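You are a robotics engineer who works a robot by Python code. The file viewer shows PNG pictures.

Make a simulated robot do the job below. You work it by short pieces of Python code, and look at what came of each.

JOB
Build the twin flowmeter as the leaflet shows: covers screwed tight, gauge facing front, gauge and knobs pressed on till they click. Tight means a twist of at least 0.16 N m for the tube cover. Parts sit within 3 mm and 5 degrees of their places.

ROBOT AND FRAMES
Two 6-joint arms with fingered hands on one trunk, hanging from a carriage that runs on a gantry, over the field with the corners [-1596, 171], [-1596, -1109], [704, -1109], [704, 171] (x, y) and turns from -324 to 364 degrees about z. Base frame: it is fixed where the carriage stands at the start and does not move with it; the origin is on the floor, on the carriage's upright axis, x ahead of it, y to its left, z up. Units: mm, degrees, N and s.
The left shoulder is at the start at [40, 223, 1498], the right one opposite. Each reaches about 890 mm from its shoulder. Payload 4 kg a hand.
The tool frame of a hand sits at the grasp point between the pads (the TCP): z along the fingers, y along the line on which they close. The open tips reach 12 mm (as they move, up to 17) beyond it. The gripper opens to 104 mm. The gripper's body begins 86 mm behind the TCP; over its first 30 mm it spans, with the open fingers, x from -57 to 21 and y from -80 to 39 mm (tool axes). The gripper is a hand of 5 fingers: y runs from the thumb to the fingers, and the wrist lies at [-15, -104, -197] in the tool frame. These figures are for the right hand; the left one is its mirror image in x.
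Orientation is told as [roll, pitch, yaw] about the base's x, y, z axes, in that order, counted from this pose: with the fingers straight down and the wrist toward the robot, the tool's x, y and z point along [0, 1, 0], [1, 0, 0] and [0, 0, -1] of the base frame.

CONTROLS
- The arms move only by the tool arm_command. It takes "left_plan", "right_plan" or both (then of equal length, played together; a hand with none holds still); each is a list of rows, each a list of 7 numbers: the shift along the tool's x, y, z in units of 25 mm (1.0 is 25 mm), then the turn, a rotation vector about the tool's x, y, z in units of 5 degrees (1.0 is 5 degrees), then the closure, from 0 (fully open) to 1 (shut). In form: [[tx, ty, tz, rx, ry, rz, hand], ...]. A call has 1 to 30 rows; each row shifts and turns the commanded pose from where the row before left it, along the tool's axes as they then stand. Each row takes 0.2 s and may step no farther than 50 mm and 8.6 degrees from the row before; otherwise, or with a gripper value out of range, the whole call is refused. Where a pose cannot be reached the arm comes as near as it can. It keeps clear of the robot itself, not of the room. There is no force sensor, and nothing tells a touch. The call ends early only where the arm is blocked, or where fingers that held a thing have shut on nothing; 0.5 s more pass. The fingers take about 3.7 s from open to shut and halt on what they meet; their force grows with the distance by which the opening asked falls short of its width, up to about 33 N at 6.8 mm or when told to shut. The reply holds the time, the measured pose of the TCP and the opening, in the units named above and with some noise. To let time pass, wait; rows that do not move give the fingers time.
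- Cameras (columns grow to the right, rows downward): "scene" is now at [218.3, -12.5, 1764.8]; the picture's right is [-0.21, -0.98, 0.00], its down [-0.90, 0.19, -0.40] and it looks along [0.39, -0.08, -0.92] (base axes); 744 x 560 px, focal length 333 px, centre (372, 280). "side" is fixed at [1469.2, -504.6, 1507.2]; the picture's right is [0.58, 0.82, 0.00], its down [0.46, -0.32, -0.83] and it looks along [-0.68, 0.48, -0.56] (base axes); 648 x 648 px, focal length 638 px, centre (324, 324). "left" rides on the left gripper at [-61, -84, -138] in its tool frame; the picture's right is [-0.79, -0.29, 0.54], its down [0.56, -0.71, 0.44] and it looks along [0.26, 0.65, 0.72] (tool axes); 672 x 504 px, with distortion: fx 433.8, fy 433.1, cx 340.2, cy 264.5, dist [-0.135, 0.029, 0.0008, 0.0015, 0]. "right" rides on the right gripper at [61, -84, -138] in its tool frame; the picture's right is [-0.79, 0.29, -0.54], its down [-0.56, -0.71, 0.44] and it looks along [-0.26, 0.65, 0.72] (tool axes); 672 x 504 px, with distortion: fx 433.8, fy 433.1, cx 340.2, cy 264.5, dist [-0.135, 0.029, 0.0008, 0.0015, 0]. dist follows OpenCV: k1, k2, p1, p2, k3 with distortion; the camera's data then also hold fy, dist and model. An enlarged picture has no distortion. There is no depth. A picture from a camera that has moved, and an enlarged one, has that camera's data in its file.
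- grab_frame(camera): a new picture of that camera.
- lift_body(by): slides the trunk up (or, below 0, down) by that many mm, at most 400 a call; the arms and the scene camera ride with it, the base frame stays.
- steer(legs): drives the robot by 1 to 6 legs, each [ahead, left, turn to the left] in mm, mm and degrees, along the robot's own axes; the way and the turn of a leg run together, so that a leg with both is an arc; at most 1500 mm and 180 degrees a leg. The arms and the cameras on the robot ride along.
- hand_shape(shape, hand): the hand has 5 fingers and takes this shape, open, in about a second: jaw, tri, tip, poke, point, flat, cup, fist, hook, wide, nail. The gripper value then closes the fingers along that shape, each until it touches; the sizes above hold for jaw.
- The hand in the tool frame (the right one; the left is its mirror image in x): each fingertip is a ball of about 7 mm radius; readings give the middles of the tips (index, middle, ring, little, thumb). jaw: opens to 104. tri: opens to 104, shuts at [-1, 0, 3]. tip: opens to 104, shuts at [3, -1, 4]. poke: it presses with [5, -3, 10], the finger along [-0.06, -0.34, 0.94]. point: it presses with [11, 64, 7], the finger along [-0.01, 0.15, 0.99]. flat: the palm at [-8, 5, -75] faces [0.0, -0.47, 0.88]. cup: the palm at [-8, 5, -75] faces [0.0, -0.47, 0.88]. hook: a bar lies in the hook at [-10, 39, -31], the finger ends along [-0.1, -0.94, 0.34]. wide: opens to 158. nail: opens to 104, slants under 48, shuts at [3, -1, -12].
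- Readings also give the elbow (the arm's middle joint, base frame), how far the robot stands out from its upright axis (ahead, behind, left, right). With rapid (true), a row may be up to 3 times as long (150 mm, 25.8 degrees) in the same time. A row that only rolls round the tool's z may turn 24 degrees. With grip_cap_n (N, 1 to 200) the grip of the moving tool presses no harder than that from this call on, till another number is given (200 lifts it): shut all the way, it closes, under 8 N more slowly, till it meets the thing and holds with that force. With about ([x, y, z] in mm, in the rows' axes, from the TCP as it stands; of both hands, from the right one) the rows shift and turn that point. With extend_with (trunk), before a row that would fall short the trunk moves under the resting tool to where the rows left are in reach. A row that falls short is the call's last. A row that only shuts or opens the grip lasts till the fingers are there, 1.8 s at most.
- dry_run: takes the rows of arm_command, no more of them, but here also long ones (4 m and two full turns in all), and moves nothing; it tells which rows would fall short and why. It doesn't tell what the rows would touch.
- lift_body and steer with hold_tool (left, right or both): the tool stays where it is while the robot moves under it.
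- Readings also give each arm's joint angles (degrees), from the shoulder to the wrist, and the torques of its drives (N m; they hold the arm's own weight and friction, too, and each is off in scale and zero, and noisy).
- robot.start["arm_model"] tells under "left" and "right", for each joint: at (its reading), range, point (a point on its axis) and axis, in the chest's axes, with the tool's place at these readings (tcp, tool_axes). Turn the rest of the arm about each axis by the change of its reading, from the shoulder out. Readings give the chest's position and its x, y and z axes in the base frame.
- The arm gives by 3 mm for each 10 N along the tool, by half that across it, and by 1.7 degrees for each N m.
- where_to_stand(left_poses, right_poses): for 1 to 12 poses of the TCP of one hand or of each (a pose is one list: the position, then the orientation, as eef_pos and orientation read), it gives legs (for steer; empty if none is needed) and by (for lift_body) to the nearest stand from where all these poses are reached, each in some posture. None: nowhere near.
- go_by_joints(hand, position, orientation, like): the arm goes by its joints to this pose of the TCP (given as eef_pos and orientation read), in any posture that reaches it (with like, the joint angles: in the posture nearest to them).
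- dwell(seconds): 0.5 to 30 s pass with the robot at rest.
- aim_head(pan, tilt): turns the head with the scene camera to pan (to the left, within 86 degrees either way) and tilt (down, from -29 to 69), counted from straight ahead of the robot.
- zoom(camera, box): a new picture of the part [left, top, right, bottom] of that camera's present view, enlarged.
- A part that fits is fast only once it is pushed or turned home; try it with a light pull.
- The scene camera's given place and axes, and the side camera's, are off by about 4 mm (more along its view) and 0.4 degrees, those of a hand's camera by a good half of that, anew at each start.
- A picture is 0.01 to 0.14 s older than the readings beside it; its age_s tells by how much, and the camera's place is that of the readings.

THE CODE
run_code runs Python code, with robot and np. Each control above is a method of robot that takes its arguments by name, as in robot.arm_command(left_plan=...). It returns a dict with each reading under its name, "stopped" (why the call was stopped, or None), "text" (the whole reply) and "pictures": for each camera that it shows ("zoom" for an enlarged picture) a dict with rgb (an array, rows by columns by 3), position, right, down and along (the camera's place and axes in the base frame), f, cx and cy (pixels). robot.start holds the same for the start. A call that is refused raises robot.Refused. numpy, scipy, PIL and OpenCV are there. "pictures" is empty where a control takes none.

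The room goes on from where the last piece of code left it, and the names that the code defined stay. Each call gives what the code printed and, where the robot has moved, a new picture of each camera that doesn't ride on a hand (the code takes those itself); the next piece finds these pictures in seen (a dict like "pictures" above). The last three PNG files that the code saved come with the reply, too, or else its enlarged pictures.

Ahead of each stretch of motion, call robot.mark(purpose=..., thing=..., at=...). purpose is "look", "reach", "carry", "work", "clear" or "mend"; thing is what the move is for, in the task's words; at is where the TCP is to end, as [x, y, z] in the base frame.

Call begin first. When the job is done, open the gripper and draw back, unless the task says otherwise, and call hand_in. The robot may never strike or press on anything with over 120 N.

Request:
begin()

```text
The code runs in /workdir/runs/start0.
clock: 0.0
left_eef_pos: [460.1, 192.6, 1228.8]
left_orientation: [-0.2, 0.0, -0.1]
left_gripper_width: 103.7
left_shape: jaw
left_fingertips: [[-10.8, 58.5, 3.0], [9.3, 58.8, 4.4], [31.2, 58.5, -0.1], [55.3, 55.2, -19.0], [0.1, -59.2, 2.4]]
left_joint angles: [18.3, 15.8, 0.0, 129.5, -163.9, 109.4, -169.3]
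left_joint torques: [11.71, 2.42, -0.69, 3.5, 0.31, -0.84, 0.04]
left_elbow: [170.7, 316.5, 1193.6]
right_eef_pos: [520.7, -237.1, 1147.6]
right_orientation: [0.1, 0.0, -0.2]
right_gripper_width: 103.8
right_shape: jaw
right_fingertips: [[11.2, 57.2, 3.3], [-10.2, 59.3, 3.7], [-30.7, 58.8, 0.1], [-54.9, 54.9, -18.3], [0.5, -59.0, 2.4]]
right_joint angles: [15.2, 20.6, 0.0, 111.3, -160.9, 88.2, -172.5]
right_joint torques: [12.52, 4.23, -0.97, 5.82, 0.59, -0.82, 0.17]
right_elbow: [154.2, -341.9, 1196.7]
trunk travel left (down, up): [-671.0, 129.0]
robot x, y, heading: [-1.1, -2.8, 0.2]
stands out: [596.0, 94.0, 379.0, 409.0]
chest position: [1.1, 0.5, 1498.4]
chest axes: [[1.0, 0.0, 0.0], [0.0, 1.0, 0.0], [0.0, 0.0, 1.0]]
head pan, tilt: [-12.2, 66.3]
at 0 s; pictures: scene, side
```

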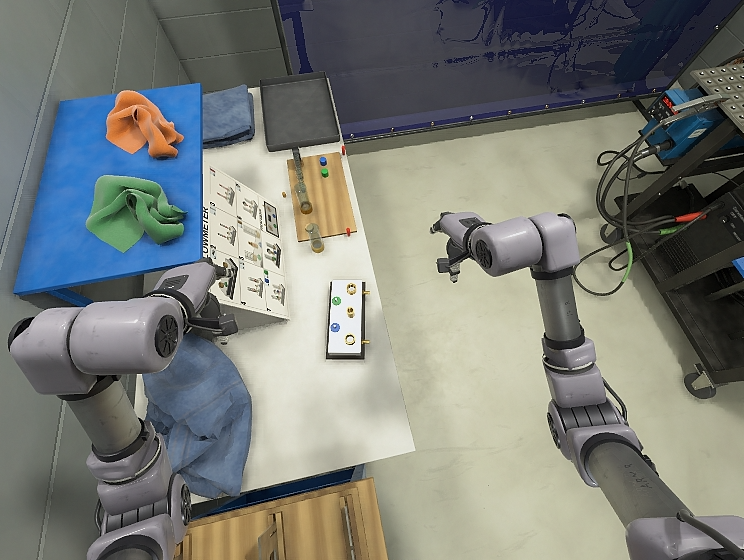

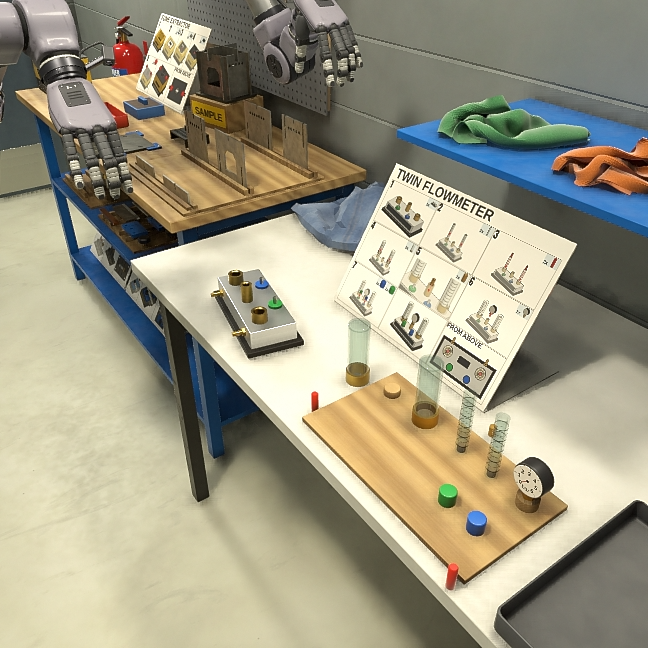

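```python
from PIL import Image
import json
def save(p,name,scale=1):
    im=Image.fromarray(p['rgb'].astype(np.uint8))
    if scale!=1: im=im.resize((int(im.width*scale),int(im.height*scale)),Image.LANCZOS)
    im.save(name)
def zoom(cam,box,name=None):
    r=robot.zoom(camera=cam,box=box)
    p=r['pictures']['zoom']
    if name: save(p,name)
    return p
p=zoom('side',[325,155,585,415],'leaf.png'); print(p['rgb'].shape,{k:v for k,v in p.items() if k!='rgb'})
p=zoom('side',[290,300,590,600],'parts.png')
p=zoom('side',[195,245,315,365],'body.png')
print(robot.start.keys()); print(robot.start['arm_model'])
```

```text
(648, 648, 3) {'position': array([1469.2, -504.6, 1507.2]), 'right': array([0.5782, 0.8159, 0.    ]), 'down': array([ 0.4572, -0.324 , -0.8282]), 'along': array([-0.6757,  0.4789, -0.5604]), 'f': 1589.4, 'cx': -2.5, 'cy': 421.2, 'age_s': 0.127}
dict_keys(['stopped', 'text', 'clock', 'left_eef_pos', 'left_orientation', 'left_gripper_width', 'left_shape', 'left_fingertips', 'left_joint angles', 'left_joint torques', 'left_elbow', 'right_eef_pos', 'right_orientation', 'right_gripper_width', 'right_shape', 'right_fingertips', 'right_joint angles', 'right_joint torques', 'right_elbow', 'trunk travel left (down, up)', 'robot x, y, heading', 'stands out', 'chest position', 'chest axes', 'head pan, tilt', 'pictures', 'arm_model'])
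{'left': {'at': [18.34, 15.85, 0.0, 129.5, -163.87, 109.41, -169.3], 'range': [[-66.0, 170.0], [-23.0, 147.0], [0.0, 0.0], [2.0, 144.0], [-164.0, 164.0], [-115.0, 115.0], [-172.0, 172.0]], 'point': [[40.0, 152.4, 0.0], [40.0, 223.0, 0.0], [71.3, 251.2, -94.2], [172.9, 317.0, -304.7], [251.6, 306.2, -238.5], [355.6, 208.2, -72.4], [388.7, 208.0, -116.3]], 'axis': [[0.0, -1.0, 0.0], [0.9492, 0.0, 0.3147], [0.0, 0.0, 0.0], [0.0859, -0.962, -0.2592], [-0.5398, 0.1737, -0.8237], [0.1501, 0.9827, 0.1089], [-0.6018, 0.0035, 0.7986]], 'slides': [False, False, False, False, False, False, False], 'tcp': [460.0, 192.4, -269.6], 'tool_axes': [[0.0019, 1.0, -0.0029], [1.0, -0.0019, 0.0], [0.0, -0.0029, -1.0]]}, 'right': {'at': [15.19, 20.63, 0.0, 111.27, -160.89, 88.17, -172.46], 'range': [[-66.0, 170.0], [-23.0, 147.0], [0.0, 0.0], [2.0, 144.0], [-164.0, 164.0], [-115.0, 115.0], [-172.0, 172.0]], 'point': [[40.0, -152.3, 0.0], [40.0, -223.0, 0.0], [65.3, -259.4, -93.2], [153.6, -344.2, -302.9], [251.2, -341.5, -268.9], [415.0, -252.7, -153.7], [448.2, -252.6, -197.6]], 'axis': [[0.0, -1.0, 0.0], [-0.9651, 0.0, -0.262], [0.0, 0.0, 0.0], [-0.0923, -0.9359, 0.34], [0.8104, 0.1278, 0.5718], [-0.1022, 0.9918, -0.0769], [0.6025, 0.0002, -0.7981]], 'slides': [False, False, False, False, False, False, False], 'tcp': [519.7, -237.5, -350.8], 'tool_axes': [[0.0026, 1.0, 0.0022], [1.0, -0.0026, 0.0008], [0.0008, 0.0022, -1.0]]}}
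at 0 s; pictures: leaf.png, parts.png, body.png
```

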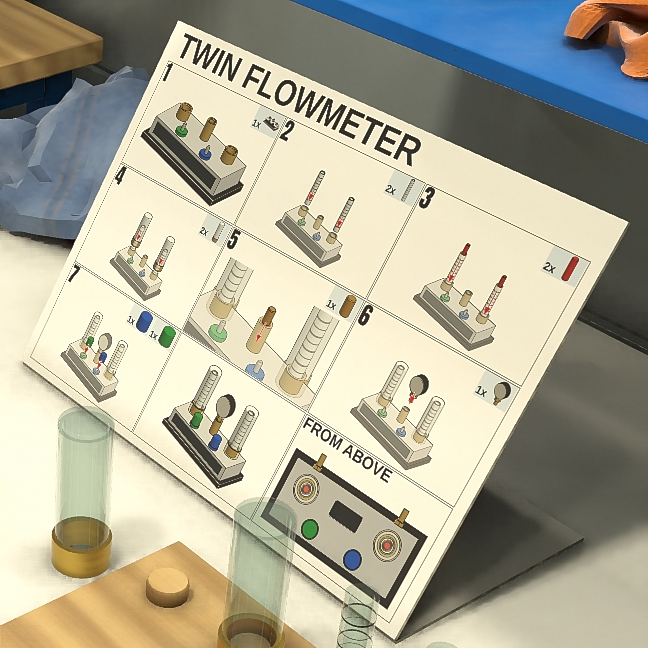

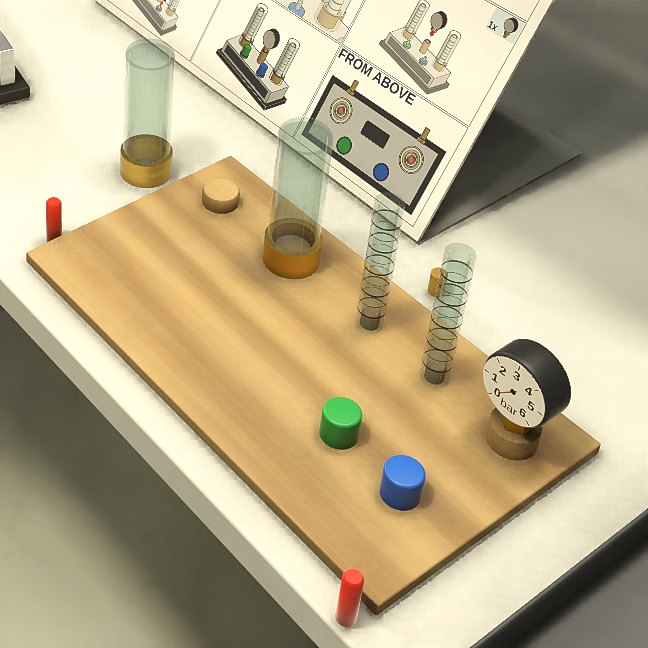

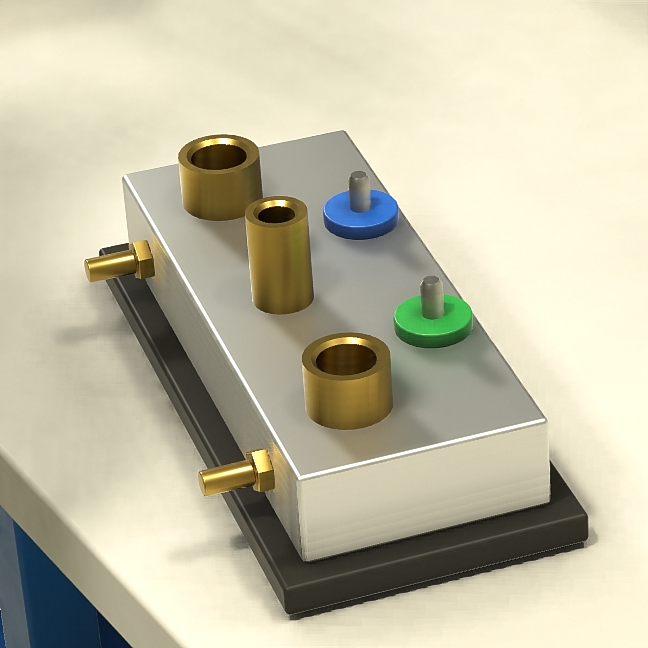

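```python
p=zoom('side',[365,175,473,283],'a.png')
p=zoom('side',[390,235,498,343],'b.png')
p=zoom('side',[455,215,563,323],'c.png')
```

```text
at 0 s; pictures: a.png, b.png, c.png
```

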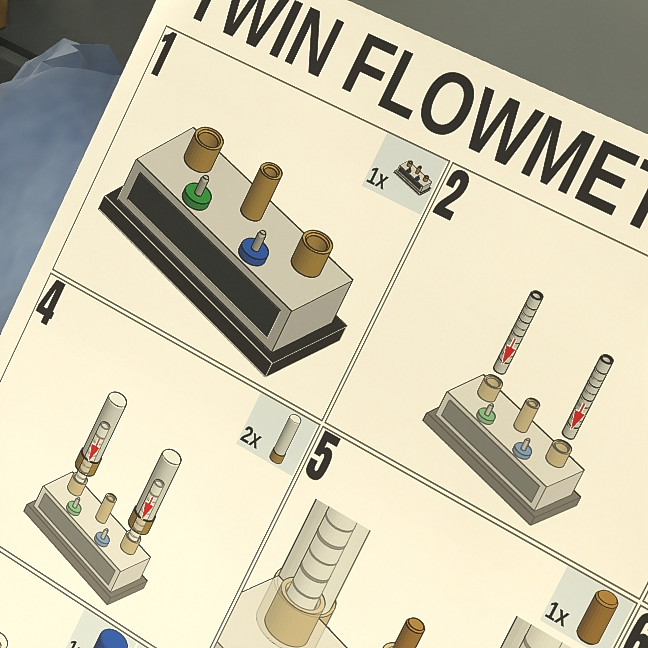

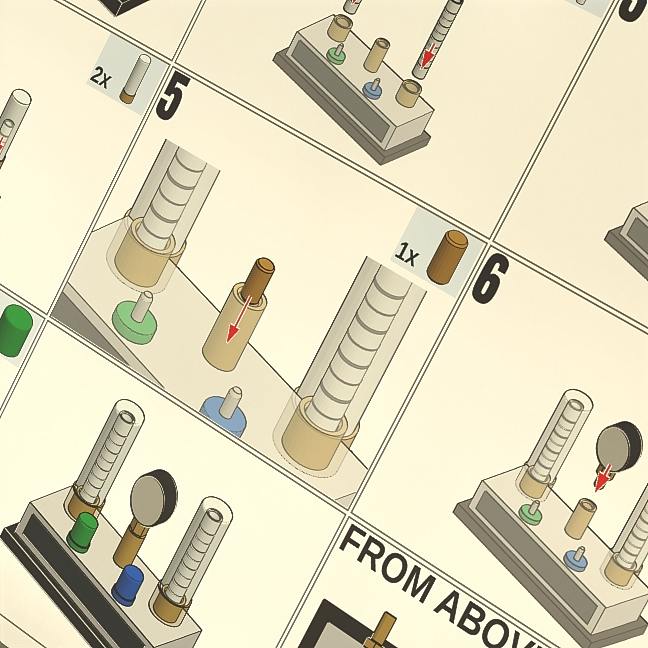

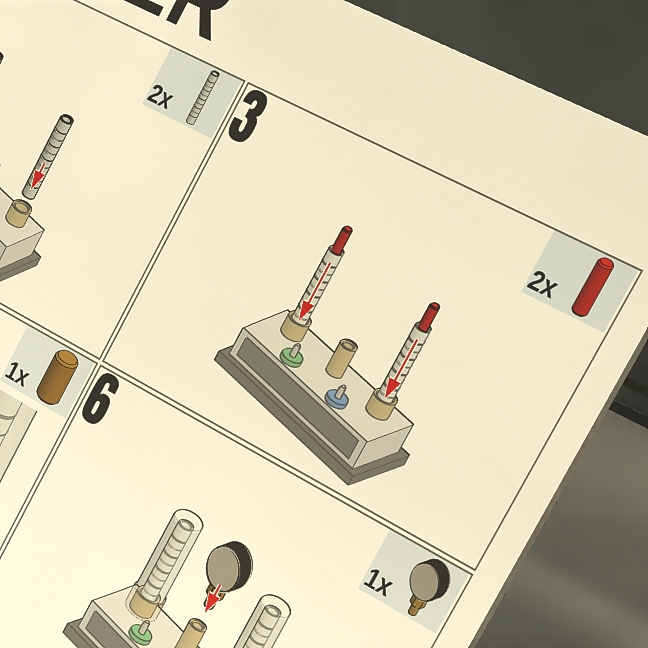

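```python
p=zoom('side',[335,230,443,338],'a.png')
p=zoom('side',[375,285,465,375],'b.png')
p=zoom('side',[420,290,535,405],'c.png')
```

```text
at 0 s; pictures: a.png, b.png, c.png
```

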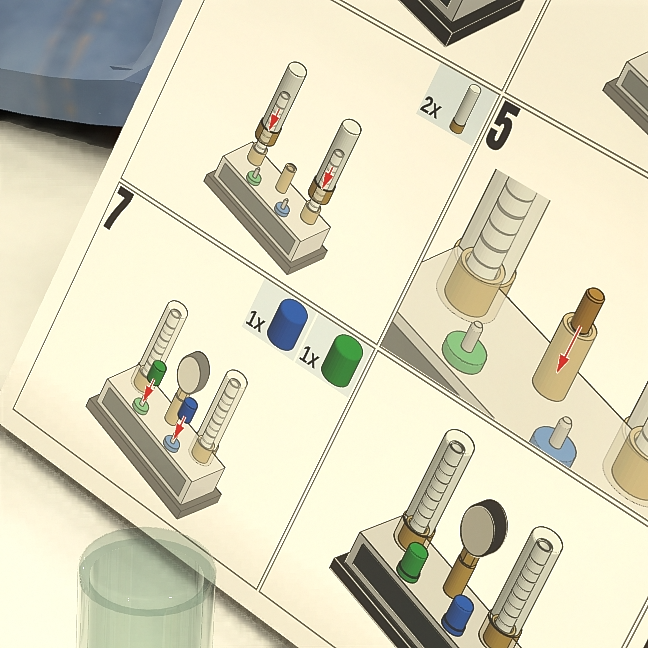

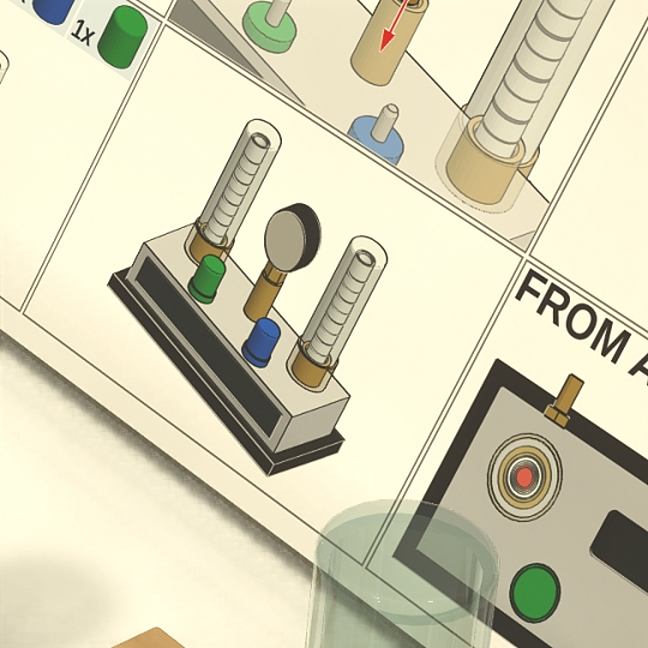

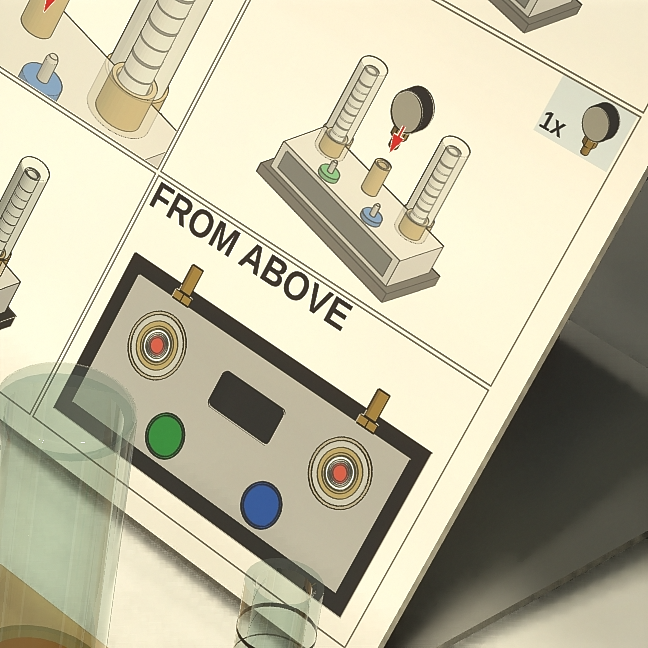

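```python
S1=zoom('scene',[300,270,393,363],'a.png')
S2=zoom('scene',[275,175,368,268],'b.png')
S3=zoom('scene',[270,125,363,218],'c.png')
for p in (S1,S2,S3): print(p['rgb'].shape,{k:v for k,v in p.items() if k!='rgb'})
```

```text
(560, 744, 3) {'position': array([ 218.3,  -12.5, 1764.8]), 'right': array([-0.2107, -0.9776,  0.    ]), 'down': array([-0.8951,  0.1929, -0.402 ]), 'along': array([ 0.393 , -0.0847, -0.9156]), 'f': 2002.7, 'cx': 525.5, 'cy': 60.2, 'age_s': 0.026}
(560, 744, 3) {'position': array([ 218.3,  -12.5, 1764.8]), 'right': array([-0.2107, -0.9776,  0.    ]), 'down': array([-0.8951,  0.1929, -0.402 ]), 'along': array([ 0.393 , -0.0847, -0.9156]), 'f': 2002.7, 'cx': 676.1, 'cy': 632.3, 'age_s': 0.026}
(560, 744, 3) {'position': array([ 218.3,  -12.5, 1764.8]), 'right': array([-0.2107, -0.9776,  0.    ]), 'down': array([-0.8951,  0.1929, -0.402 ]), 'along': array([ 0.393 , -0.0847, -0.9156]), 'f': 2002.7, 'cx': 706.2, 'cy': 933.3, 'age_s': 0.026}
at 0 s; pictures: a.png, b.png, c.png
```

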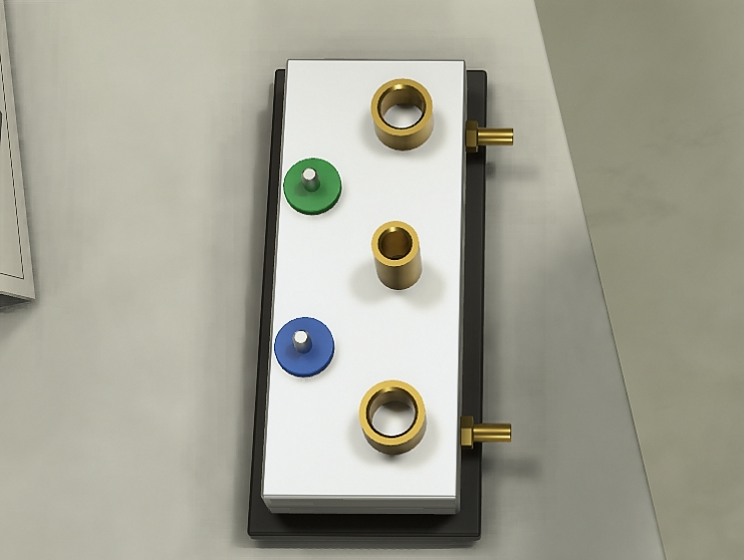

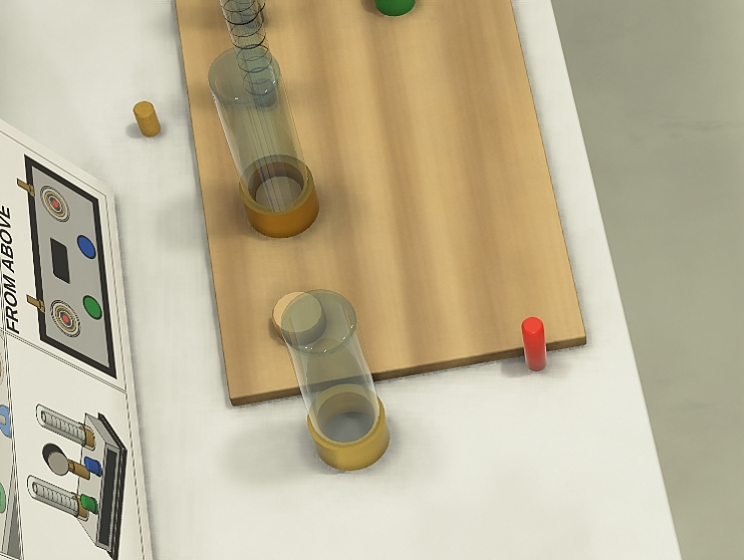

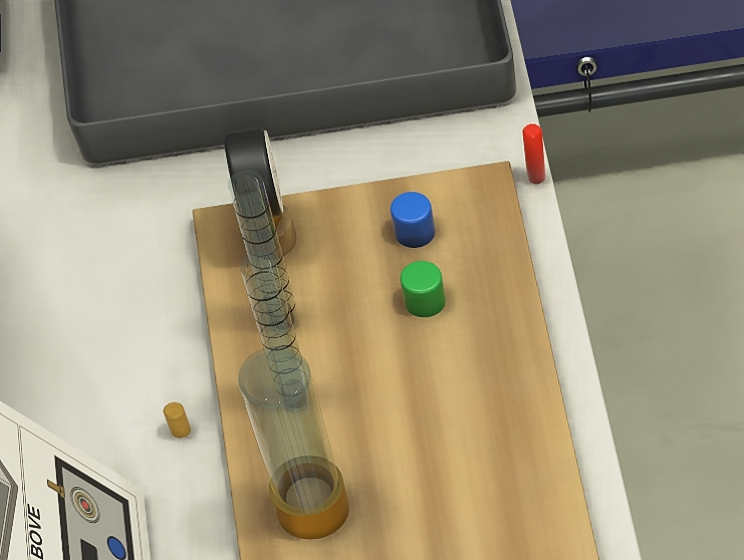

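```python
D0=zoom('side',[203,250,311,358],'a.png')
D1=zoom('side',[295,310,403,418],'b.png')
D2=zoom('side',[385,345,493,453],'c.png')
```

```text
at 0 s; pictures: a.png, b.png, c.png
```

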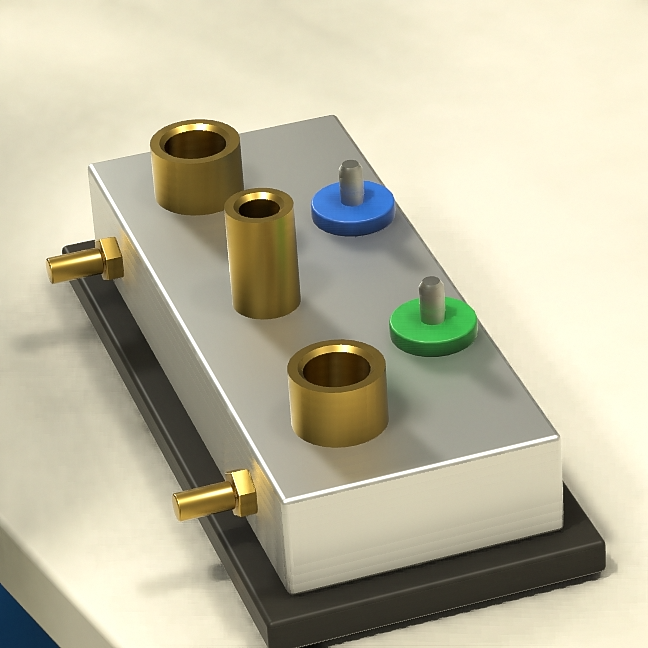

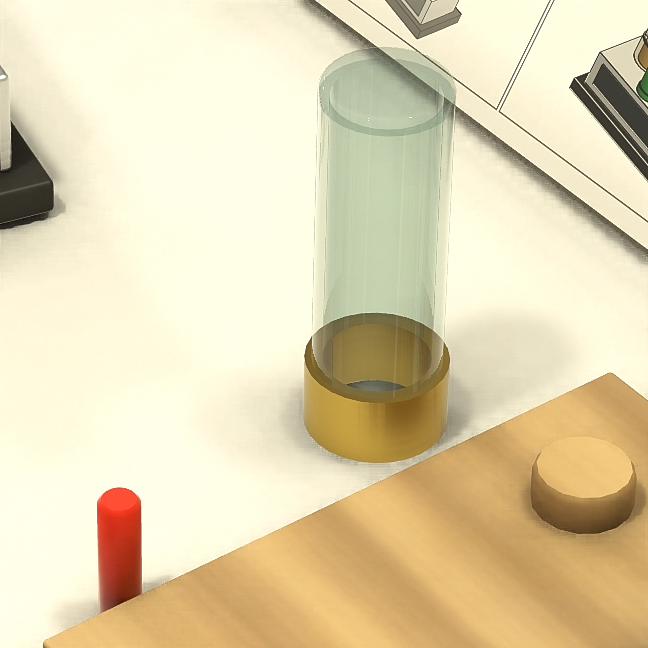

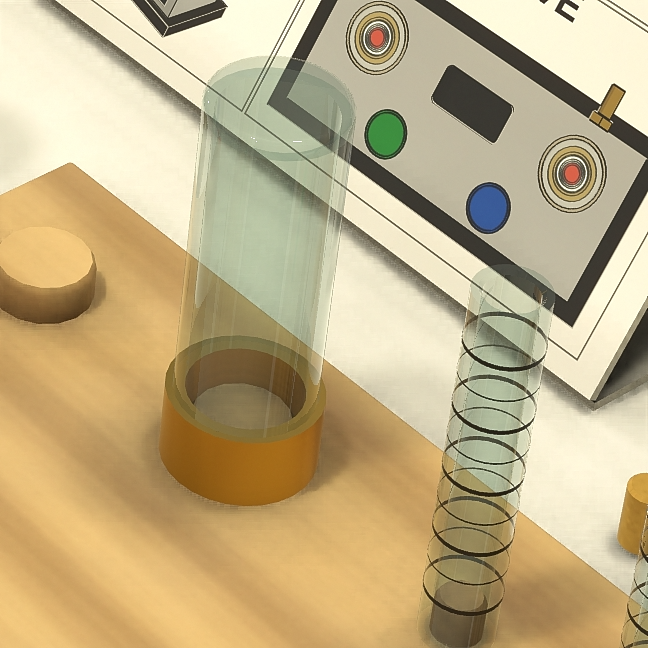

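```python
D3=zoom('side',[430,380,538,488],'a.png')
D4=zoom('side',[465,425,573,533],'b.png')
D5=zoom('side',[405,482,513,590],'c.png')
```

```text
at 0 s; pictures: a.png, b.png, c.png
```

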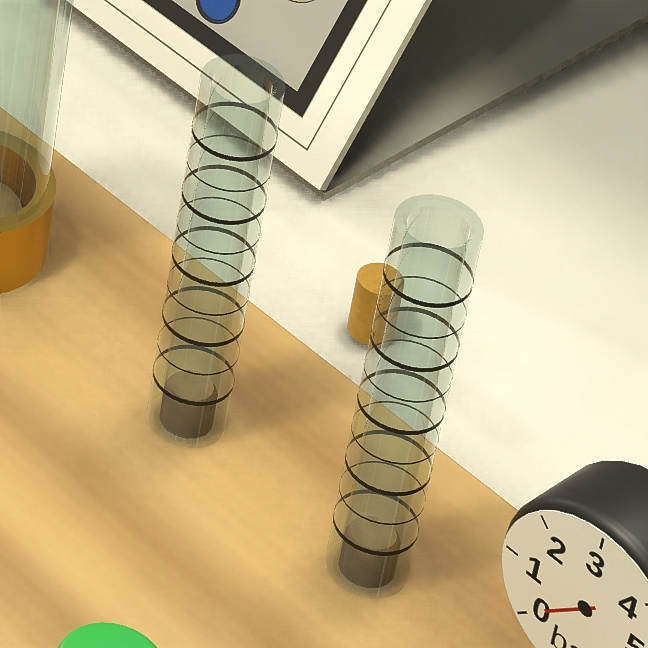

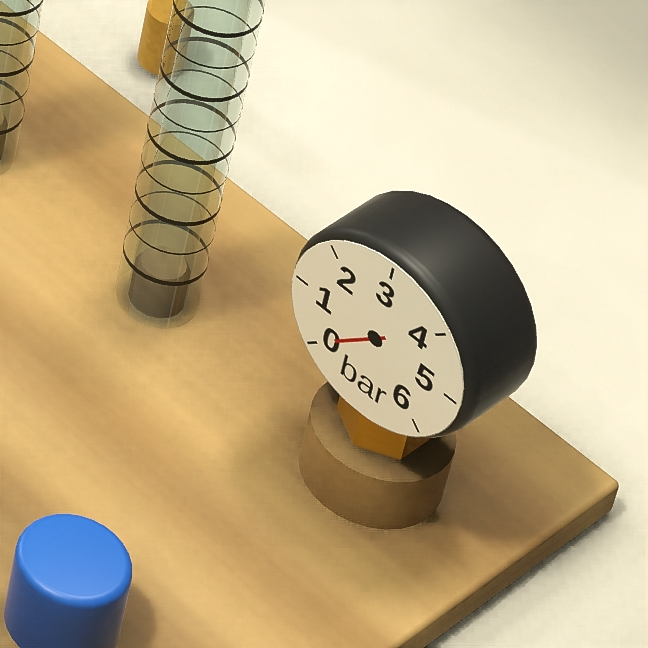

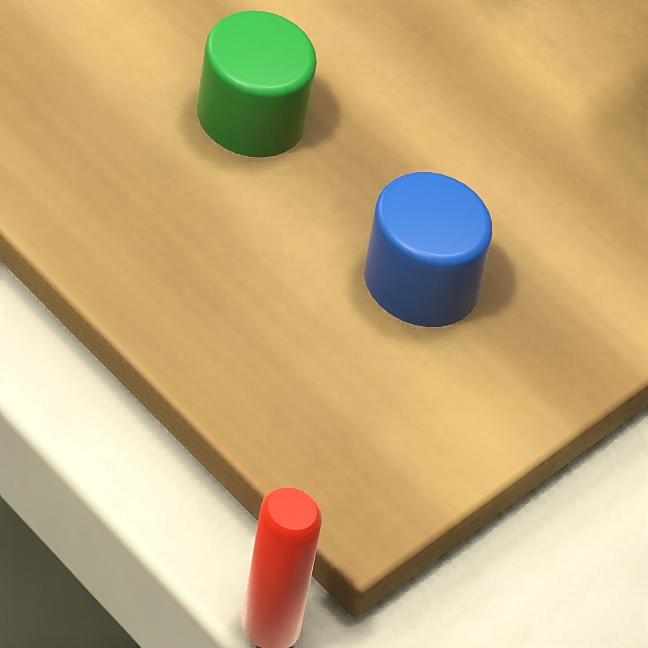

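```python
np.set_printoptions(precision=2,suppress=True,linewidth=150)
def ray(p,u,v):
    d=np.array(p['along'])+np.array(p['right'])*(u-p['cx'])/p['f']+np.array(p['down'])*(v-p['cy'])/p.get('fy',p['f'])
    return np.array(p['position'],float),d/np.linalg.norm(d)
def tri(*obs):
    A=np.zeros((3,3));b=np.zeros(3);rs=[]
    for p,u,v in obs:
        o,d=ray(p,u,v);M=np.eye(3)-np.outer(d,d);A+=M;b+=M@o;rs.append((o,M))
    X=np.linalg.solve(A,b)
    return X,[round(float(np.linalg.norm(M@(X-o))),2) for o,M in rs]
def onz(p,u,v,z):
    o,d=ray(p,u,v);return o+d*(z-o[2])/d[2]
def proj(p,X):
    d=np.asarray(X,float)-p['position'];z=d@p['along']
    return np.stack([p['cx']+p['f']*(d@p['right'])/z,p['cy']+p.get('fy',p['f'])*(d@p['down'])/z],-1)
def mmpx(p,X): return float((np.asarray(X)-p['position'])@p['along']/p['f'])
F={
'sockFar':((S1,402,107),(D0,336.5,369.5)),
'sockNear':((S1,392,412),(D0,195,143)),
'sockMid':((S1,395,243.5),(D0,259.5,206)),
'stemG':((S1,309,174),(D0,431,281)),
'stemB':((S1,300.5,337.5),(D0,349.5,164)),
'discG':((S1,312,185),(D0,433,319)),
'discB':((S1,304,346),(D0,352.5,202)),
'cFR':((S1,465,60),(D0,284,502)),
'cFL':((S1,287,60),(D0,559,435)),
'cNR':((S1,457,497),(D0,89,165)),
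'cNL':((S1,262,496),(D0,334,114)),
'float1':((S2,532.5,325),(D1,119.5,500)),
'float2':((S3,532,131),(D5,291,509)),
'cov1top':((S2,318.5,321),(D1,387,91)),
'cov1ring':((S2,347,417),(D1,377,358)),
'cov2top':((S2,244,76),(D2,279,108)),
'cov2ring':((S2,277,185),(D2,245,389)),
'peg':((S2,297,313),(D1,583,468)),
'knobG':((S3,421.5,277),(D5,260,50)),
'knobB':((S3,411,207),(D5,434,215)),
'snub':((S3,174,409),(D3,377,279)),
'tube2top':((S3,246,183),(D3,438,224)),
'tube1top':((S3,259,268),(D3,242,82)),
'bNR':((S2,586,339),(D1,45,641)),
'bNL':((S2,229,399),(D1,611,373)),
'bFR':((S3,509,162),(D5,358,594)),
'bFL':((S3,193,210),(D4,618,486)),
}
P={}
for k,o in F.items():
    X,e=tri(*o);P[k]=X;print(k,X,e,round(mmpx(o[0][0],X),3),round(mmpx(o[1][0],X),3))
```

```text
sockFar [592.86 -31.28 865.74] [0.63, 0.63] 0.485 0.308
sockNear [445.75   0.73 867.16] [0.18, 0.18] 0.454 0.338
sockMid [519.19 -15.12 883.17] [0.51, 0.51] 0.462 0.32
stemG [567.59  18.58 867.24] [0.58, 0.58] 0.478 0.318
stemB [488.82  35.61 867.59] [0.25, 0.25] 0.461 0.334
discG [567.34  18.67 852.77] [0.65, 0.65] 0.484 0.321
discB [488.93  35.61 852.89] [0.39, 0.39] 0.468 0.337
cFR [619.71 -67.07 845.67] [0.92, 0.92] 0.501 0.302
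cFL [638.25  20.06 846.26] [0.83, 0.83] 0.501 0.309
cNR [405.9  -20.68 847.03] [0.24, 0.24] 0.457 0.345
cNL [424.89  66.11 847.78] [0.08, 0.08] 0.456 0.352
float1 [813.18 -59.38 834.7 ] [1.44, 1.44] 0.544 0.27
float2 [1172.22 -105.45  831.85] [2.66, 2.66] 0.618 0.201
cov1top [788.58  48.49 912.14] [1.31, 1.31] 0.499 0.277
cov1ring [787.87  48.8  817.79] [1.55, 1.55] 0.542 0.291
cov2top [941.12  65.45 920.86] [2.0, 2.0] 0.524 0.25
cov2ring [940.73  65.45 827.1 ] [2.13, 2.13] 0.567 0.264
peg [859.85  66.16 817.01] [1.36, 1.36] 0.556 0.28
knobG [1078.86  -21.12  825.09] [2.52, 2.52] 0.599 0.229
knobB [1134.48  -23.17  824.93] [2.7, 2.7] 0.61 0.219
snub [1020.66  135.01  814.9 ] [1.71, 1.71] 0.585 0.261
tube2top [1081.99   64.64  916.46] [2.57, 2.57] 0.554 0.226
tube1top [1021.03   65.18  915.83] [2.66, 2.66] 0.542 0.237
bNR [818.41 -88.29 802.73] [1.87, 1.87] 0.561 0.27
bNL [820.6  111.38 804.78] [1.29, 1.29] 0.552 0.295
bFR [1181.08  -89.93  800.95] [2.49, 2.49] 0.633 0.206
bFL [1182.31  109.69  803.  ] [2.62, 2.62] 0.624 0.231
at 0 s; pictures: none, as the robot has not moved
```

```python
def grab(cam,name=None):
    r=robot.grab_frame(camera=cam); p=r['pictures'][cam]
    if name: save(p,name)
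    return p
L0=grab('left','a.png'); R0=grab('right','b.png')
print({k:v for k,v in L0.items() if k!='rgb'})
H0=zoom('side',[30,60,170,210],'c.png')
r=robot.grab_frame(camera='side'); print(r.keys()); print(r['text'])
```

```text
{'position': array([ 375.8,  133. , 1368.4]), 'right': array([-0.29, -0.79, -0.54]), 'down': array([-0.7 ,  0.56, -0.44]), 'along': array([ 0.65,  0.25, -0.72]), 'f': 433.8, 'cx': 340.2, 'cy': 264.5, 'fy': 433.1, 'dist': array([-0.14,  0.03,  0.  ,  0.  ,  0.  ]), 'model': 'radial', 'age_s': 0.03}
dict_keys(['stopped', 'text', 'taken', 'pictures'])
taken
at 0 s; pictures: a.png, b.png, c.png
```

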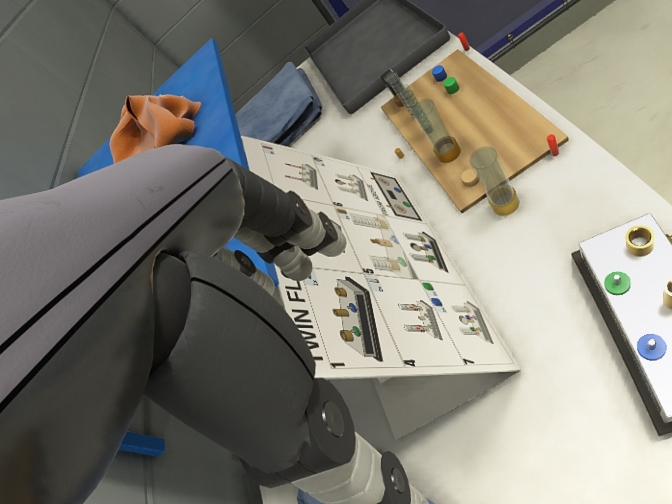

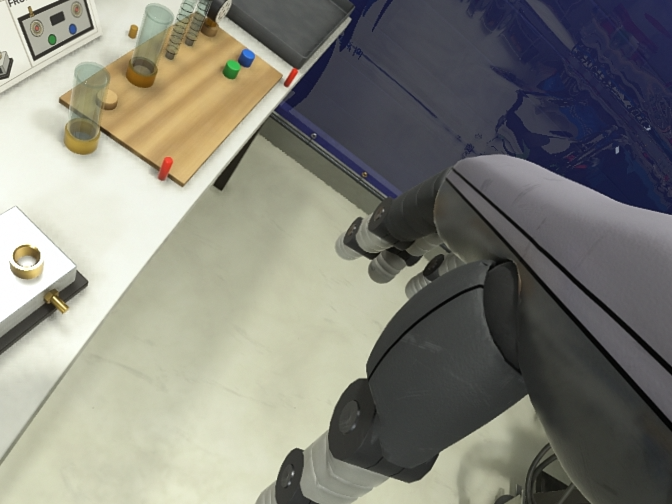

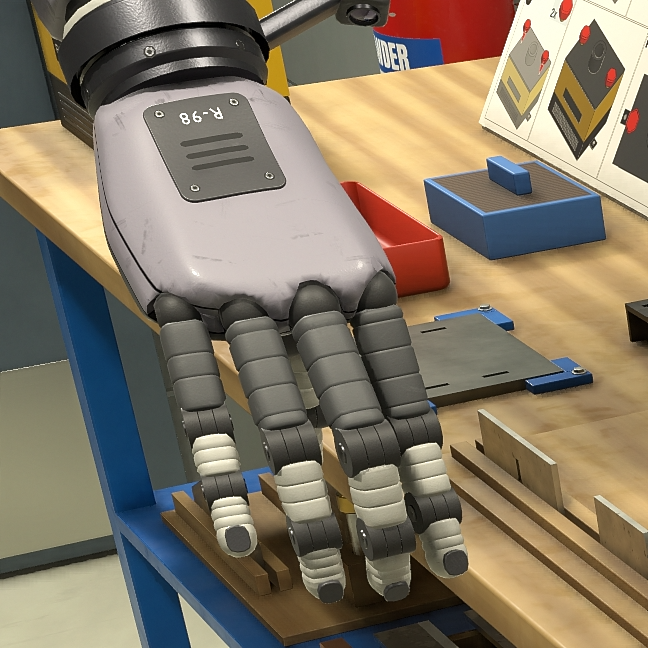

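```python
from scipy.spatial.transform import Rotation as Rot
from scipy.optimize import least_squares
sc=robot.start['pictures']['scene']; sd=robot.start['pictures']['side']
for k,o in {'leafBL':((sc,291,319),(sd,334,301)),'leafBR':((sc,281,207),(sd,484,411)),'leafTR':((sc,203,163),(sd,577,244)),
 'shelfNR':((sc,202,262),(sd,397,131)),'tableNR':((sc,415,450),(sd,131,259))}.items():
    print(k,tri(*o))
AM=robot.start['arm_model']
R00=np.array([[0,1,0],[1,0,0],[0,0,-1.]]).T
def ori2R(o): return Rot.from_euler('xyz',o,degrees=True).as_matrix()@R00
def R2ori(R): return Rot.from_matrix(R@R00.T).as_euler('xyz',degrees=True)
def rotm(ax,deg):
    ax=np.asarray(ax,float);ax=ax/np.linalg.norm(ax);t=np.radians(deg)
    K=np.array([[0,-ax[2],ax[1]],[ax[2],0,-ax[0]],[-ax[1],ax[0],0]])
    return np.eye(3)+np.sin(t)*K+(1-np.cos(t))*K@K
def fk(hand,q,full=False):
    m=AM[hand];R=np.eye(3);t=np.zeros(3);pts=[];axs=[]
    for i in range(7):
        p=np.array(m['point'][i]);pts.append(R@p+t);axs.append(R@np.array(m['axis'][i]))
        if i==2: continue
        Ri=rotm(m['axis'][i],q[i]-m['at'][i]);t=R@(p-Ri@p)+t;R=R@Ri
    T=R@np.array(m['tcp'])+t;Rt=R@np.array(m['tool_axes']).T
    return (T,Rt,np.array(pts),np.array(axs)) if full else (T,Rt)
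for h in ('left','right'):
    T,Rt,pts,axs=fk(h,np.zeros(7),True);print(h,T,'\n',Rt,'\n',pts,'\n',axs)
    print('wrist in tool',Rt.T@(pts[5]-T),'axis7 in tool',Rt.T@axs[6])
```

```text
leafBL (array([558.88, 164.88, 800.24]), [1.14, 1.14])
leafBR (array([977.52, 157.2 , 801.1 ]), [7.09, 7.09])
leafTR (array([ 974.84,  311.15, 1056.05]), [9.37, 9.37])
shelfNR (array([ 600.69,  270.51, 1146.23]), [3.14, 3.14])
tableNR (array([ 138.98, -110.42,  801.18]), [1.3, 1.3])
left [   4.84  270.63 -873.37] 
 [[ 0.   0.8 -0.6]
 [ 1.  -0.   0. ]
 [ 0.  -0.6 -0.8]] 
 [[  40.    152.4     0.  ]
 [  40.    223.      0.  ]
 [  40.07  223.02 -103.19]
 [  70.27  223.01 -344.13]
 [  40.05  223.02 -443.02]
 [  40.14  285.62 -652.99]
 [  40.13  285.63 -707.97]] 
 [[ 0. -1.  0.]
 [ 1.  0.  0.]
 [ 0.  0.  0.]
 [-0. -1.  0.]
 [-0.  0.  1.]
 [-0. -1. -0.]
 [-0. -0.  1.]]
wrist in tool [  15.02 -104.41 -197.26] axis7 in tool [ 0.  -0.6 -0.8]
right [   4.76 -270.58 -873.36] 
 [[-0.   0.8 -0.6]
 [ 1.   0.  -0. ]
 [-0.  -0.6 -0.8]] 
 [[  40.   -152.3     0.  ]
 [  40.   -223.      0.  ]
 [  40.   -223.04 -103.21]
 [  70.26 -222.95 -344.13]
 [  40.06 -222.97 -443.01]
 [  40.12 -285.44 -652.97]
 [  40.06 -285.53 -708.01]] 
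 [[ 0. -1.  0.]
 [-1.  0.  0.]
 [ 0.  0.  0.]
 [ 0. -1. -0.]
 [-0.  0. -1.]
 [ 0. -1.  0.]
 [-0. -0. -1.]]
wrist in tool [ -14.87 -104.42 -197.28] axis7 in tool [0.  0.6 0.8]
at 0 s; pictures: none, as the robot has not moved
```

```python
import time
IDX=[0,1,3,4,5,6]
def rv(R):
    c=np.clip((np.trace(R)-1)/2,-1,1);a=np.arccos(c)
    if a<1e-8: return np.zeros(3)
    if a>3.1: return Rot.from_matrix(R).as_rotvec()
    return a/(2*np.sin(a))*np.array([R[2,1]-R[1,2],R[0,2]-R[2,0],R[1,0]-R[0,1]])
def jac(hand,q):
    T,Rt,pts,axs=fk(hand,q,True)
    J=np.vstack([np.cross(axs[IDX],T-pts[IDX]).T/300.,axs[IDX].T])
    return T,Rt,J
def ik(hand,T0,R0,q0,it=40):
    q=np.array(q0,float);rg=np.array(AM[hand]['range'])
    for _ in range(it):
        T,Rt,J=jac(hand,q)
        e=np.r_[(T0-T)/300.,rv(R0@Rt.T)]
        if np.linalg.norm(e)<2e-3: return q,True
        dq=np.degrees(np.linalg.solve(J.T@J+1e-3*np.eye(6),J.T@e));m=np.abs(dq).max()
        if m>25:dq*=25/m
        q[IDX]+=dq;q=np.clip(q,rg[:,0],rg[:,1])
    return q,False
def margin(hand,q):
    rg=np.array(AM[hand]['range']);return float(np.min(np.minimum(q-rg[:,0],rg[:,1]-q)[IDX]))
def tochest(stand,X,R):
    x,y,h,z=stand;Rz=rotm([0,0,1],h)
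    return Rz.T@(np.asarray(X,float)-[x,y,z]),Rz.T@R
def allik(hand,T0,R0,n=30):
    rg=np.array(AM[hand]['range']);out=[];rs=np.random.RandomState(0)
    for _ in range(n):
        q,ok=ik(hand,T0,R0,rs.uniform(rg[:,0],rg[:,1]),60)
        if ok and not any(np.abs(q-o).max()<3 for o in out): out.append(q)
    return out
t=time.time()
for h in ('left','right'):
    print(h,np.array(allik(h,np.array(AM[h]['tcp']),R00,60)))
print(time.time()-t)
def yawrange(hand,T0,y0,seed):
    q0,ok=ik(hand,T0,ori2R([0,0,y0]),seed,80)
    if not ok: return None
    out=[]
    for s in (-1,1):
        q=q0.copy();y=y0
        while abs(y-y0)<300:
            q2,ok=ik(hand,T0,ori2R([0,0,y+10*s]),q,15)
            if not ok or np.abs(q2-q).max()>40:break
            q=q2;y+=10*s
        out.append(y)
    return out,q0.round()
for z in (-350,-500):
  for x in (300,400,500):
    for y in (-400,-200,0,150):
        print(x,y,z,yawrange('right',np.array([x,y,z]),30,[15,20,0,110,20,-80,0]),yawrange('right',np.array([x,y,z]),30,[15,20,0,110,-150,80,-160]))
```

```text
left []
right [[ 15.16  -7.76   0.   113.79  -7.19 -91.73  -3.16]]
1.2776093482971191
300 -400 -350 None None
300 -200 -350 None ([30, 30], array([ -17.,   49.,    0.,  141., -136.,   72., -172.]))
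300 0 -350 None None
300 150 -350 None None
400 -400 -350 None None
400 -200 -350 ([10, 80], array([   1.,   -7.,    0.,  136.,   12., -105.,  -26.])) None
400 0 -350 None None
400 150 -350 None None
500 -400 -350 ([-100, 90], array([  9.,  43.,   0., 110.,  57., -77., -15.])) None
500 -200 -350 ([-10, 80], array([  15.,   -4.,    0.,  118.,   14., -100.,  -24.])) None
500 0 -350 None None
500 150 -350 None None
300 -400 -500 ([-120, 130], array([-43.,  58.,   0., 119.,  46., -29.,  -5.])) None
300 -200 -500 ([0, 100], array([-28.,  -6.,   0., 130.,  16., -71., -35.])) None
300 0 -500 None None
300 150 -500 None None
400 -400 -500 ([-120, 110], array([-16.,  42.,   0., 108.,  53., -53., -23.])) None
400 -200 -500 ([-10, 100], array([-10.,  -4.,   0., 117.,  15., -75., -32.])) None
400 0 -500 None None
400 150 -500 None None
500 -400 -500 ([-170, 120], array([  7.,  30.,   0.,  91.,  49., -65., -33.])) None
500 -200 -500 ([-140, 120], array([  6.,  -3.,   0., 100.,  15., -74., -31.])) None
500 0 -500 None None
500 150 -500 None None
at 0 s; pictures: none, as the robot has not moved
```

```python
Z0={h:fk(h,np.zeros(7),True) for h in AM}
def Rx(a): 
    c,s=np.cos(a),np.sin(a);o=np.ones_like(a);z=0*o
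    return np.moveaxis(np.array([[o,z,z],[z,c,-s],[z,s,c]]),[0,1],[-2,-1])
def Ry(a): 
    c,s=np.cos(a),np.sin(a);o=np.ones_like(a);z=0*o
    return np.moveaxis(np.array([[c,z,s],[z,o,z],[-s,z,c]]),[0,1],[-2,-1])
def Rz(a): 
    c,s=np.cos(a),np.sin(a);o=np.ones_like(a);z=0*o
    return np.moveaxis(np.array([[c,-s,z],[s,c,z],[z,z,o]]),[0,1],[-2,-1])
Q7=np.radians(np.linspace(-172,172,173))
def aik(hand,T0,R0):
    s=1 if hand=='right' else -1
    T,Rt0,pts,axs=Z0[hand];S=pts[1];W=T0+R0@(Rt0.T@(pts[5]-T))
    R6=(R0@Rt0.T)@Rz(s*Q7)
    a6=-R6[:,:,1];C=W-s*62.5*a6-S
    e=np.array([30.26,0,-344.13]);f=np.array([-30.2,0,-308.85]);le,lf=np.linalg.norm(e),np.linalg.norm(f)
    c=((C**2).sum(1)-le**2-lf**2)/(2*le*lf)
    out=[];rg=np.array(AM[hand]['range'])
    with np.errstate(invalid='ignore'):
        q4=np.arccos(c)+np.arctan2(30.26,344.13)+np.arctan2(30.2,308.85)
        v=e+Ry(-q4)@f
        b=np.arcsin(s*C[:,1]/v[:,2])
        for q2 in (b,np.pi-b):
            w=np.einsum('nij,nj->ni',Rx(-s*q2),v)
            q1=np.arctan2(C[:,0],-C[:,2])-np.arctan2(w[:,0],-w[:,2]);q1=(q1+2)%(2*np.pi)-2
            R4=Ry(-q1)@Rx(-s*q2)@Ry(-q4)
            M=np.swapaxes(R4,1,2)@R6
            g=M[:,2,1]
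            q5=-s*np.arctan2(-M[:,0,1],M[:,1,1]);q6=-np.arctan2(-M[:,2,0],M[:,2,2])
            Q=np.degrees(np.stack([q1,q2,0*q1,q4,q5,q6,Q7],1))
            for i in np.where(g[:-1]*g[1:]<0)[0]:
                if np.abs(Q[i]-Q[i+1]).max()>90: continue
                t=g[i]/(g[i]-g[i+1]);q=Q[i]*(1-t)+Q[i+1]*t
                if np.all(q>=rg[:,0]-1e-6) and np.all(q<=rg[:,1]+1e-6): out.append(q)
    return out
for h in AM:
    for q in aik(h,np.array([450,-300*(1 if h=='right' else -1),-450.]),R00): print(h,q,fk(h,q)[0])
t=time.time()
yaws=np.arange(-180,180,10)
print('yaw -180..170')
for z in (-400,-500,-600):
  for x in (300,400,500,600):
    for y in (-600,-450,-300,-150,0):
        s=''
        for yw in yaws:
            qs=aik('right',np.array([x,y,z]),ori2R([0,0,yw]))
            a=any(q[5]<0 for q in qs);b=any(q[5]>0 for q in qs)
            s+=('|' if yw==0 else '')+('X' if a and b else 'a' if a else 'b' if b else '.')
        print('%4d %4d %4d'%(x,y,z),s)
print(time.time()-t)
```

```text
left [  -3.89   34.48   -0.    109.3  -151.98   65.68 -168.15] [ 450.03  299.86 -450.04]
left [ -4.17   7.27  -0.   116.35   5.67 -75.03   3.34] [ 450.02  300.14 -449.92]
right [  -3.89   34.46   -0.    109.32 -152.01   65.69 -168.15] [ 450.1  -299.83 -450.02]
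right [ -4.17   7.23  -0.   116.35   5.63 -75.02   3.32] [ 449.98 -299.98 -449.95]
yaw -180..170
 300 -600 -400 ..bbbbXXb.........|.......bXXXXX.....
 300 -450 -400 XbXXXXXXXXXXXX....|.........bXXXXXXXX
 300 -300 -400 .......aaaaaaaaaaX|bbXXXbXXXXXXXbb...
 300 -150 -400 ..................|...bbXXXbbb.......
 300    0 -400 ..................|........bb........
 400 -600 -400 ......aXXXXXXX....|..bXXXXXXX........
 400 -450 -400 .........aaaXXXXXX|XbbbXXXXXXXX......
 400 -300 -400 ........aaaXXaaaXX|XXaXXXXXXXXb......
 400 -150 -400 ...............bb.|..bXXXXXbbb.......
 400    0 -400 ..................|.......bbbb.......
 500 -600 -400 ....aaaaaaaaXXXXaX|XXXXXaa...........
 500 -450 -400 .......aaaaaaaXXXX|XXXXXXXXXXbb......
 500 -300 -400 .......aaaXXXaaaaX|XaXXXXXXXXbb......
 500 -150 -400 ............bbbbb.|.aXXXXXXXXbb......
 500    0 -400 ..................|......bbbbbbbb....
 600 -600 -400 ........baaaaaXaXX|Xaa...............
 600 -450 -400 ......XXXXXaaaaXXa|XXXXXXXa..........
 600 -300 -400 .....aaXXXXXXXaaaa|aXXXXXXXXXa.......
 600 -150 -400 ......bXXXbbbbbbXa|aaXXXXXXXXXXa.....
 600    0 -400 ..................|.....bXXXXXa......
 300 -600 -500 bbbXXXXXXXXXXXXaaa|.bXXXXXXXXXXXbbbbb
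 300 -450 -500 ......aaaaaaaaaaaa|XXXXXXXXXXXXXXb...
 300 -300 -500 ......aaXXXXXaaaaa|XXaXXXXXXXXXXb....
 300 -150 -500 ...............bb.|..bXXXXXXXXbb.....
 300    0 -500 ..................|......bbbbbbb.....
 400 -600 -500 .aaaaaaaaaaXXXXXaX|XXXXXXaa..........
 400 -450 -500 .....aaaaaaaaaaXXX|aXXXXXXXXXXXbb....
 400 -300 -500 ......aaXXXXXaaaaX|XaXXXXXXXXXXbb....
 400 -150 -500 .......b.....bbbb.|..XXXXXXXXXbb.....
 400    0 -500 ..................|......bbbbbbbb....
 500 -600 -500 ......aaaaaaaXXXXX|XXXa..............
 500 -450 -500 ..aaaXXXXaaaaaaXXa|XXXXXXXXXaa.......
 500 -300 -500 ....aaaXXXXXXXaaaa|aXXXXXXXXXXXXbbb..
 500 -150 -500 ...aaaabbbbbbbbbba|aaXXXXXXXXXXXXbb..
 500    0 -500 ..................|.....bbbXXXXXXX...
 600 -600 -500 ............aaXXaa|..................
 600 -450 -500 ........bXXaaaaaaX|XXXXa.............
 600 -300 -500 .......bXXXXXXaaaa|aXXXXXXXa.........
 600 -150 -500 .........XXXXXXXXa|aaXXXXXXXX........
 600    0 -500 ................bb|.....XXXXa........
 300 -600 -600 aaaaaaaaaaaaaXXXXX|XXXXXXa...........
 300 -450 -600 bXaaaaaaaaaaaaaaXX|XXXXXXXXXXXXXXXXbb
 300 -300 -600 ...aaXXXXXXXXXaaaa|XXXXXXXXXXXXXXbbb.
 300 -150 -600 ..a..bbb....bbbbb.|.aXXXXXXXXXXXXbb..
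 300    0 -600 ..................|....bbbbbbbbbb....
 400 -600 -600 .....aaaaaaaaXXaXX|XXXa..............
 400 -450 -600 aaaaaaaaaaaaaaaaXa|XXXXXXXXXXaaa.....
 400 -300 -600 .aaaXXXXXXXXXXaaaa|aXXXXXXXXXXXXXXXXa
 400 -150 -600 a.bXXXbbbbbbbbbbba|aaXXXXXXXXXXXXXXaa
 400    0 -600 ....b.............|....bbbbbXXXXXX...
 500 -600 -600 ..........aaaaXXXa|a.................
 500 -450 -600 ......bXXXXaaaaaXX|XXXXXa............
 500 -300 -600 .....bXXXXXXXXaaaa|aXXXXXXXXXa.......
 500 -150 -600 .......XXXXXXXXXXa|aaXXXXXXXXXXa.....
 500    0 -600 .................b|....bXXXXXX.......
 600 -600 -600 ..................|..................
 600 -450 -600 ............baaaaX|aa................
 600 -300 -600 ..........bbXXXaaa|XXXXa.............
 600 -150 -600 ............bXXXXa|aaXXXXa...........
 600    0 -600 ................bb|baaaXa............
0.665010929107666
at 0 s; pictures: none, as the robot has not moved
```

```python
np.set_printoptions(precision=4)
for i in range(4):
    p=grab('left');print(p['position'],p['along'],p['right'],p['dist'])
np.set_printoptions(precision=2)
LZ1=zoom('left',[520,200,672,380],'a.png')
LZ2=zoom('left',[370,25,590,220],'b.png')
RZ1=zoom('right',[0,0,320,290],'c.png')
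for p in (LZ1,LZ2,RZ1): print(p['rgb'].shape,{k:v for k,v in p.items() if k!='rgb'})
print(robot.dry_run(left_plan=[[0,0,-1,0,0,0,0]])['text'])
```

```text
[ 375.8  133.  1368.4] [ 0.6476  0.2533 -0.7186] [-0.2905 -0.7899 -0.5402] [-0.135   0.029   0.0008  0.0015  0.    ]
[ 375.8  133.  1368.4] [ 0.6476  0.2533 -0.7186] [-0.2905 -0.7899 -0.5402] [-0.135   0.029   0.0008  0.0015  0.    ]
[ 375.8  133.  1368.4] [ 0.6476  0.2533 -0.7186] [-0.2905 -0.7899 -0.5402] [-0.135   0.029   0.0008  0.0015  0.    ]
[ 375.8  133.  1368.4] [ 0.6476  0.2533 -0.7186] [-0.2905 -0.7899 -0.5402] [-0.135   0.029   0.0008  0.0015  0.    ]
(506, 672, 3) {'position': array([ 375.8,  133. , 1368.4]), 'right': array([-0.29, -0.79, -0.54]), 'down': array([-0.7 ,  0.56, -0.44]), 'along': array([ 0.65,  0.25, -0.72]), 'f': 1115.8, 'cx': -366.0, 'cy': 181.1, 'age_s': 0.03}
(506, 672, 3) {'position': array([ 375.8,  133. , 1368.4]), 'right': array([-0.29, -0.79, -0.54]), 'down': array([-0.7 ,  0.56, -0.44]), 'along': array([ 0.65,  0.25, -0.72]), 'f': 1007.2, 'cx': -15.0, 'cy': 609.3, 'age_s': 0.03}
(506, 672, 3) {'position': array([ 436.1, -176.7, 1284.7]), 'right': array([ 0.29, -0.79,  0.54]), 'down': array([-0.71, -0.56, -0.44]), 'along': array([ 0.65, -0.26, -0.72]), 'f': 658.4, 'cx': 616.9, 'cy': 463.5, 'age_s': 0.03}
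every row is in reach
left fingertips at the last pose, as now bent (base frame): [[518.0, 181.0, 1251.0], [519.0, 202.0, 1250.0], [519.0, 223.0, 1254.0], [515.0, 247.0, 1272.0], [401.0, 193.0, 1252.0]]
at 0 s; pictures: scene, side, a.png, b.png, c.png
```

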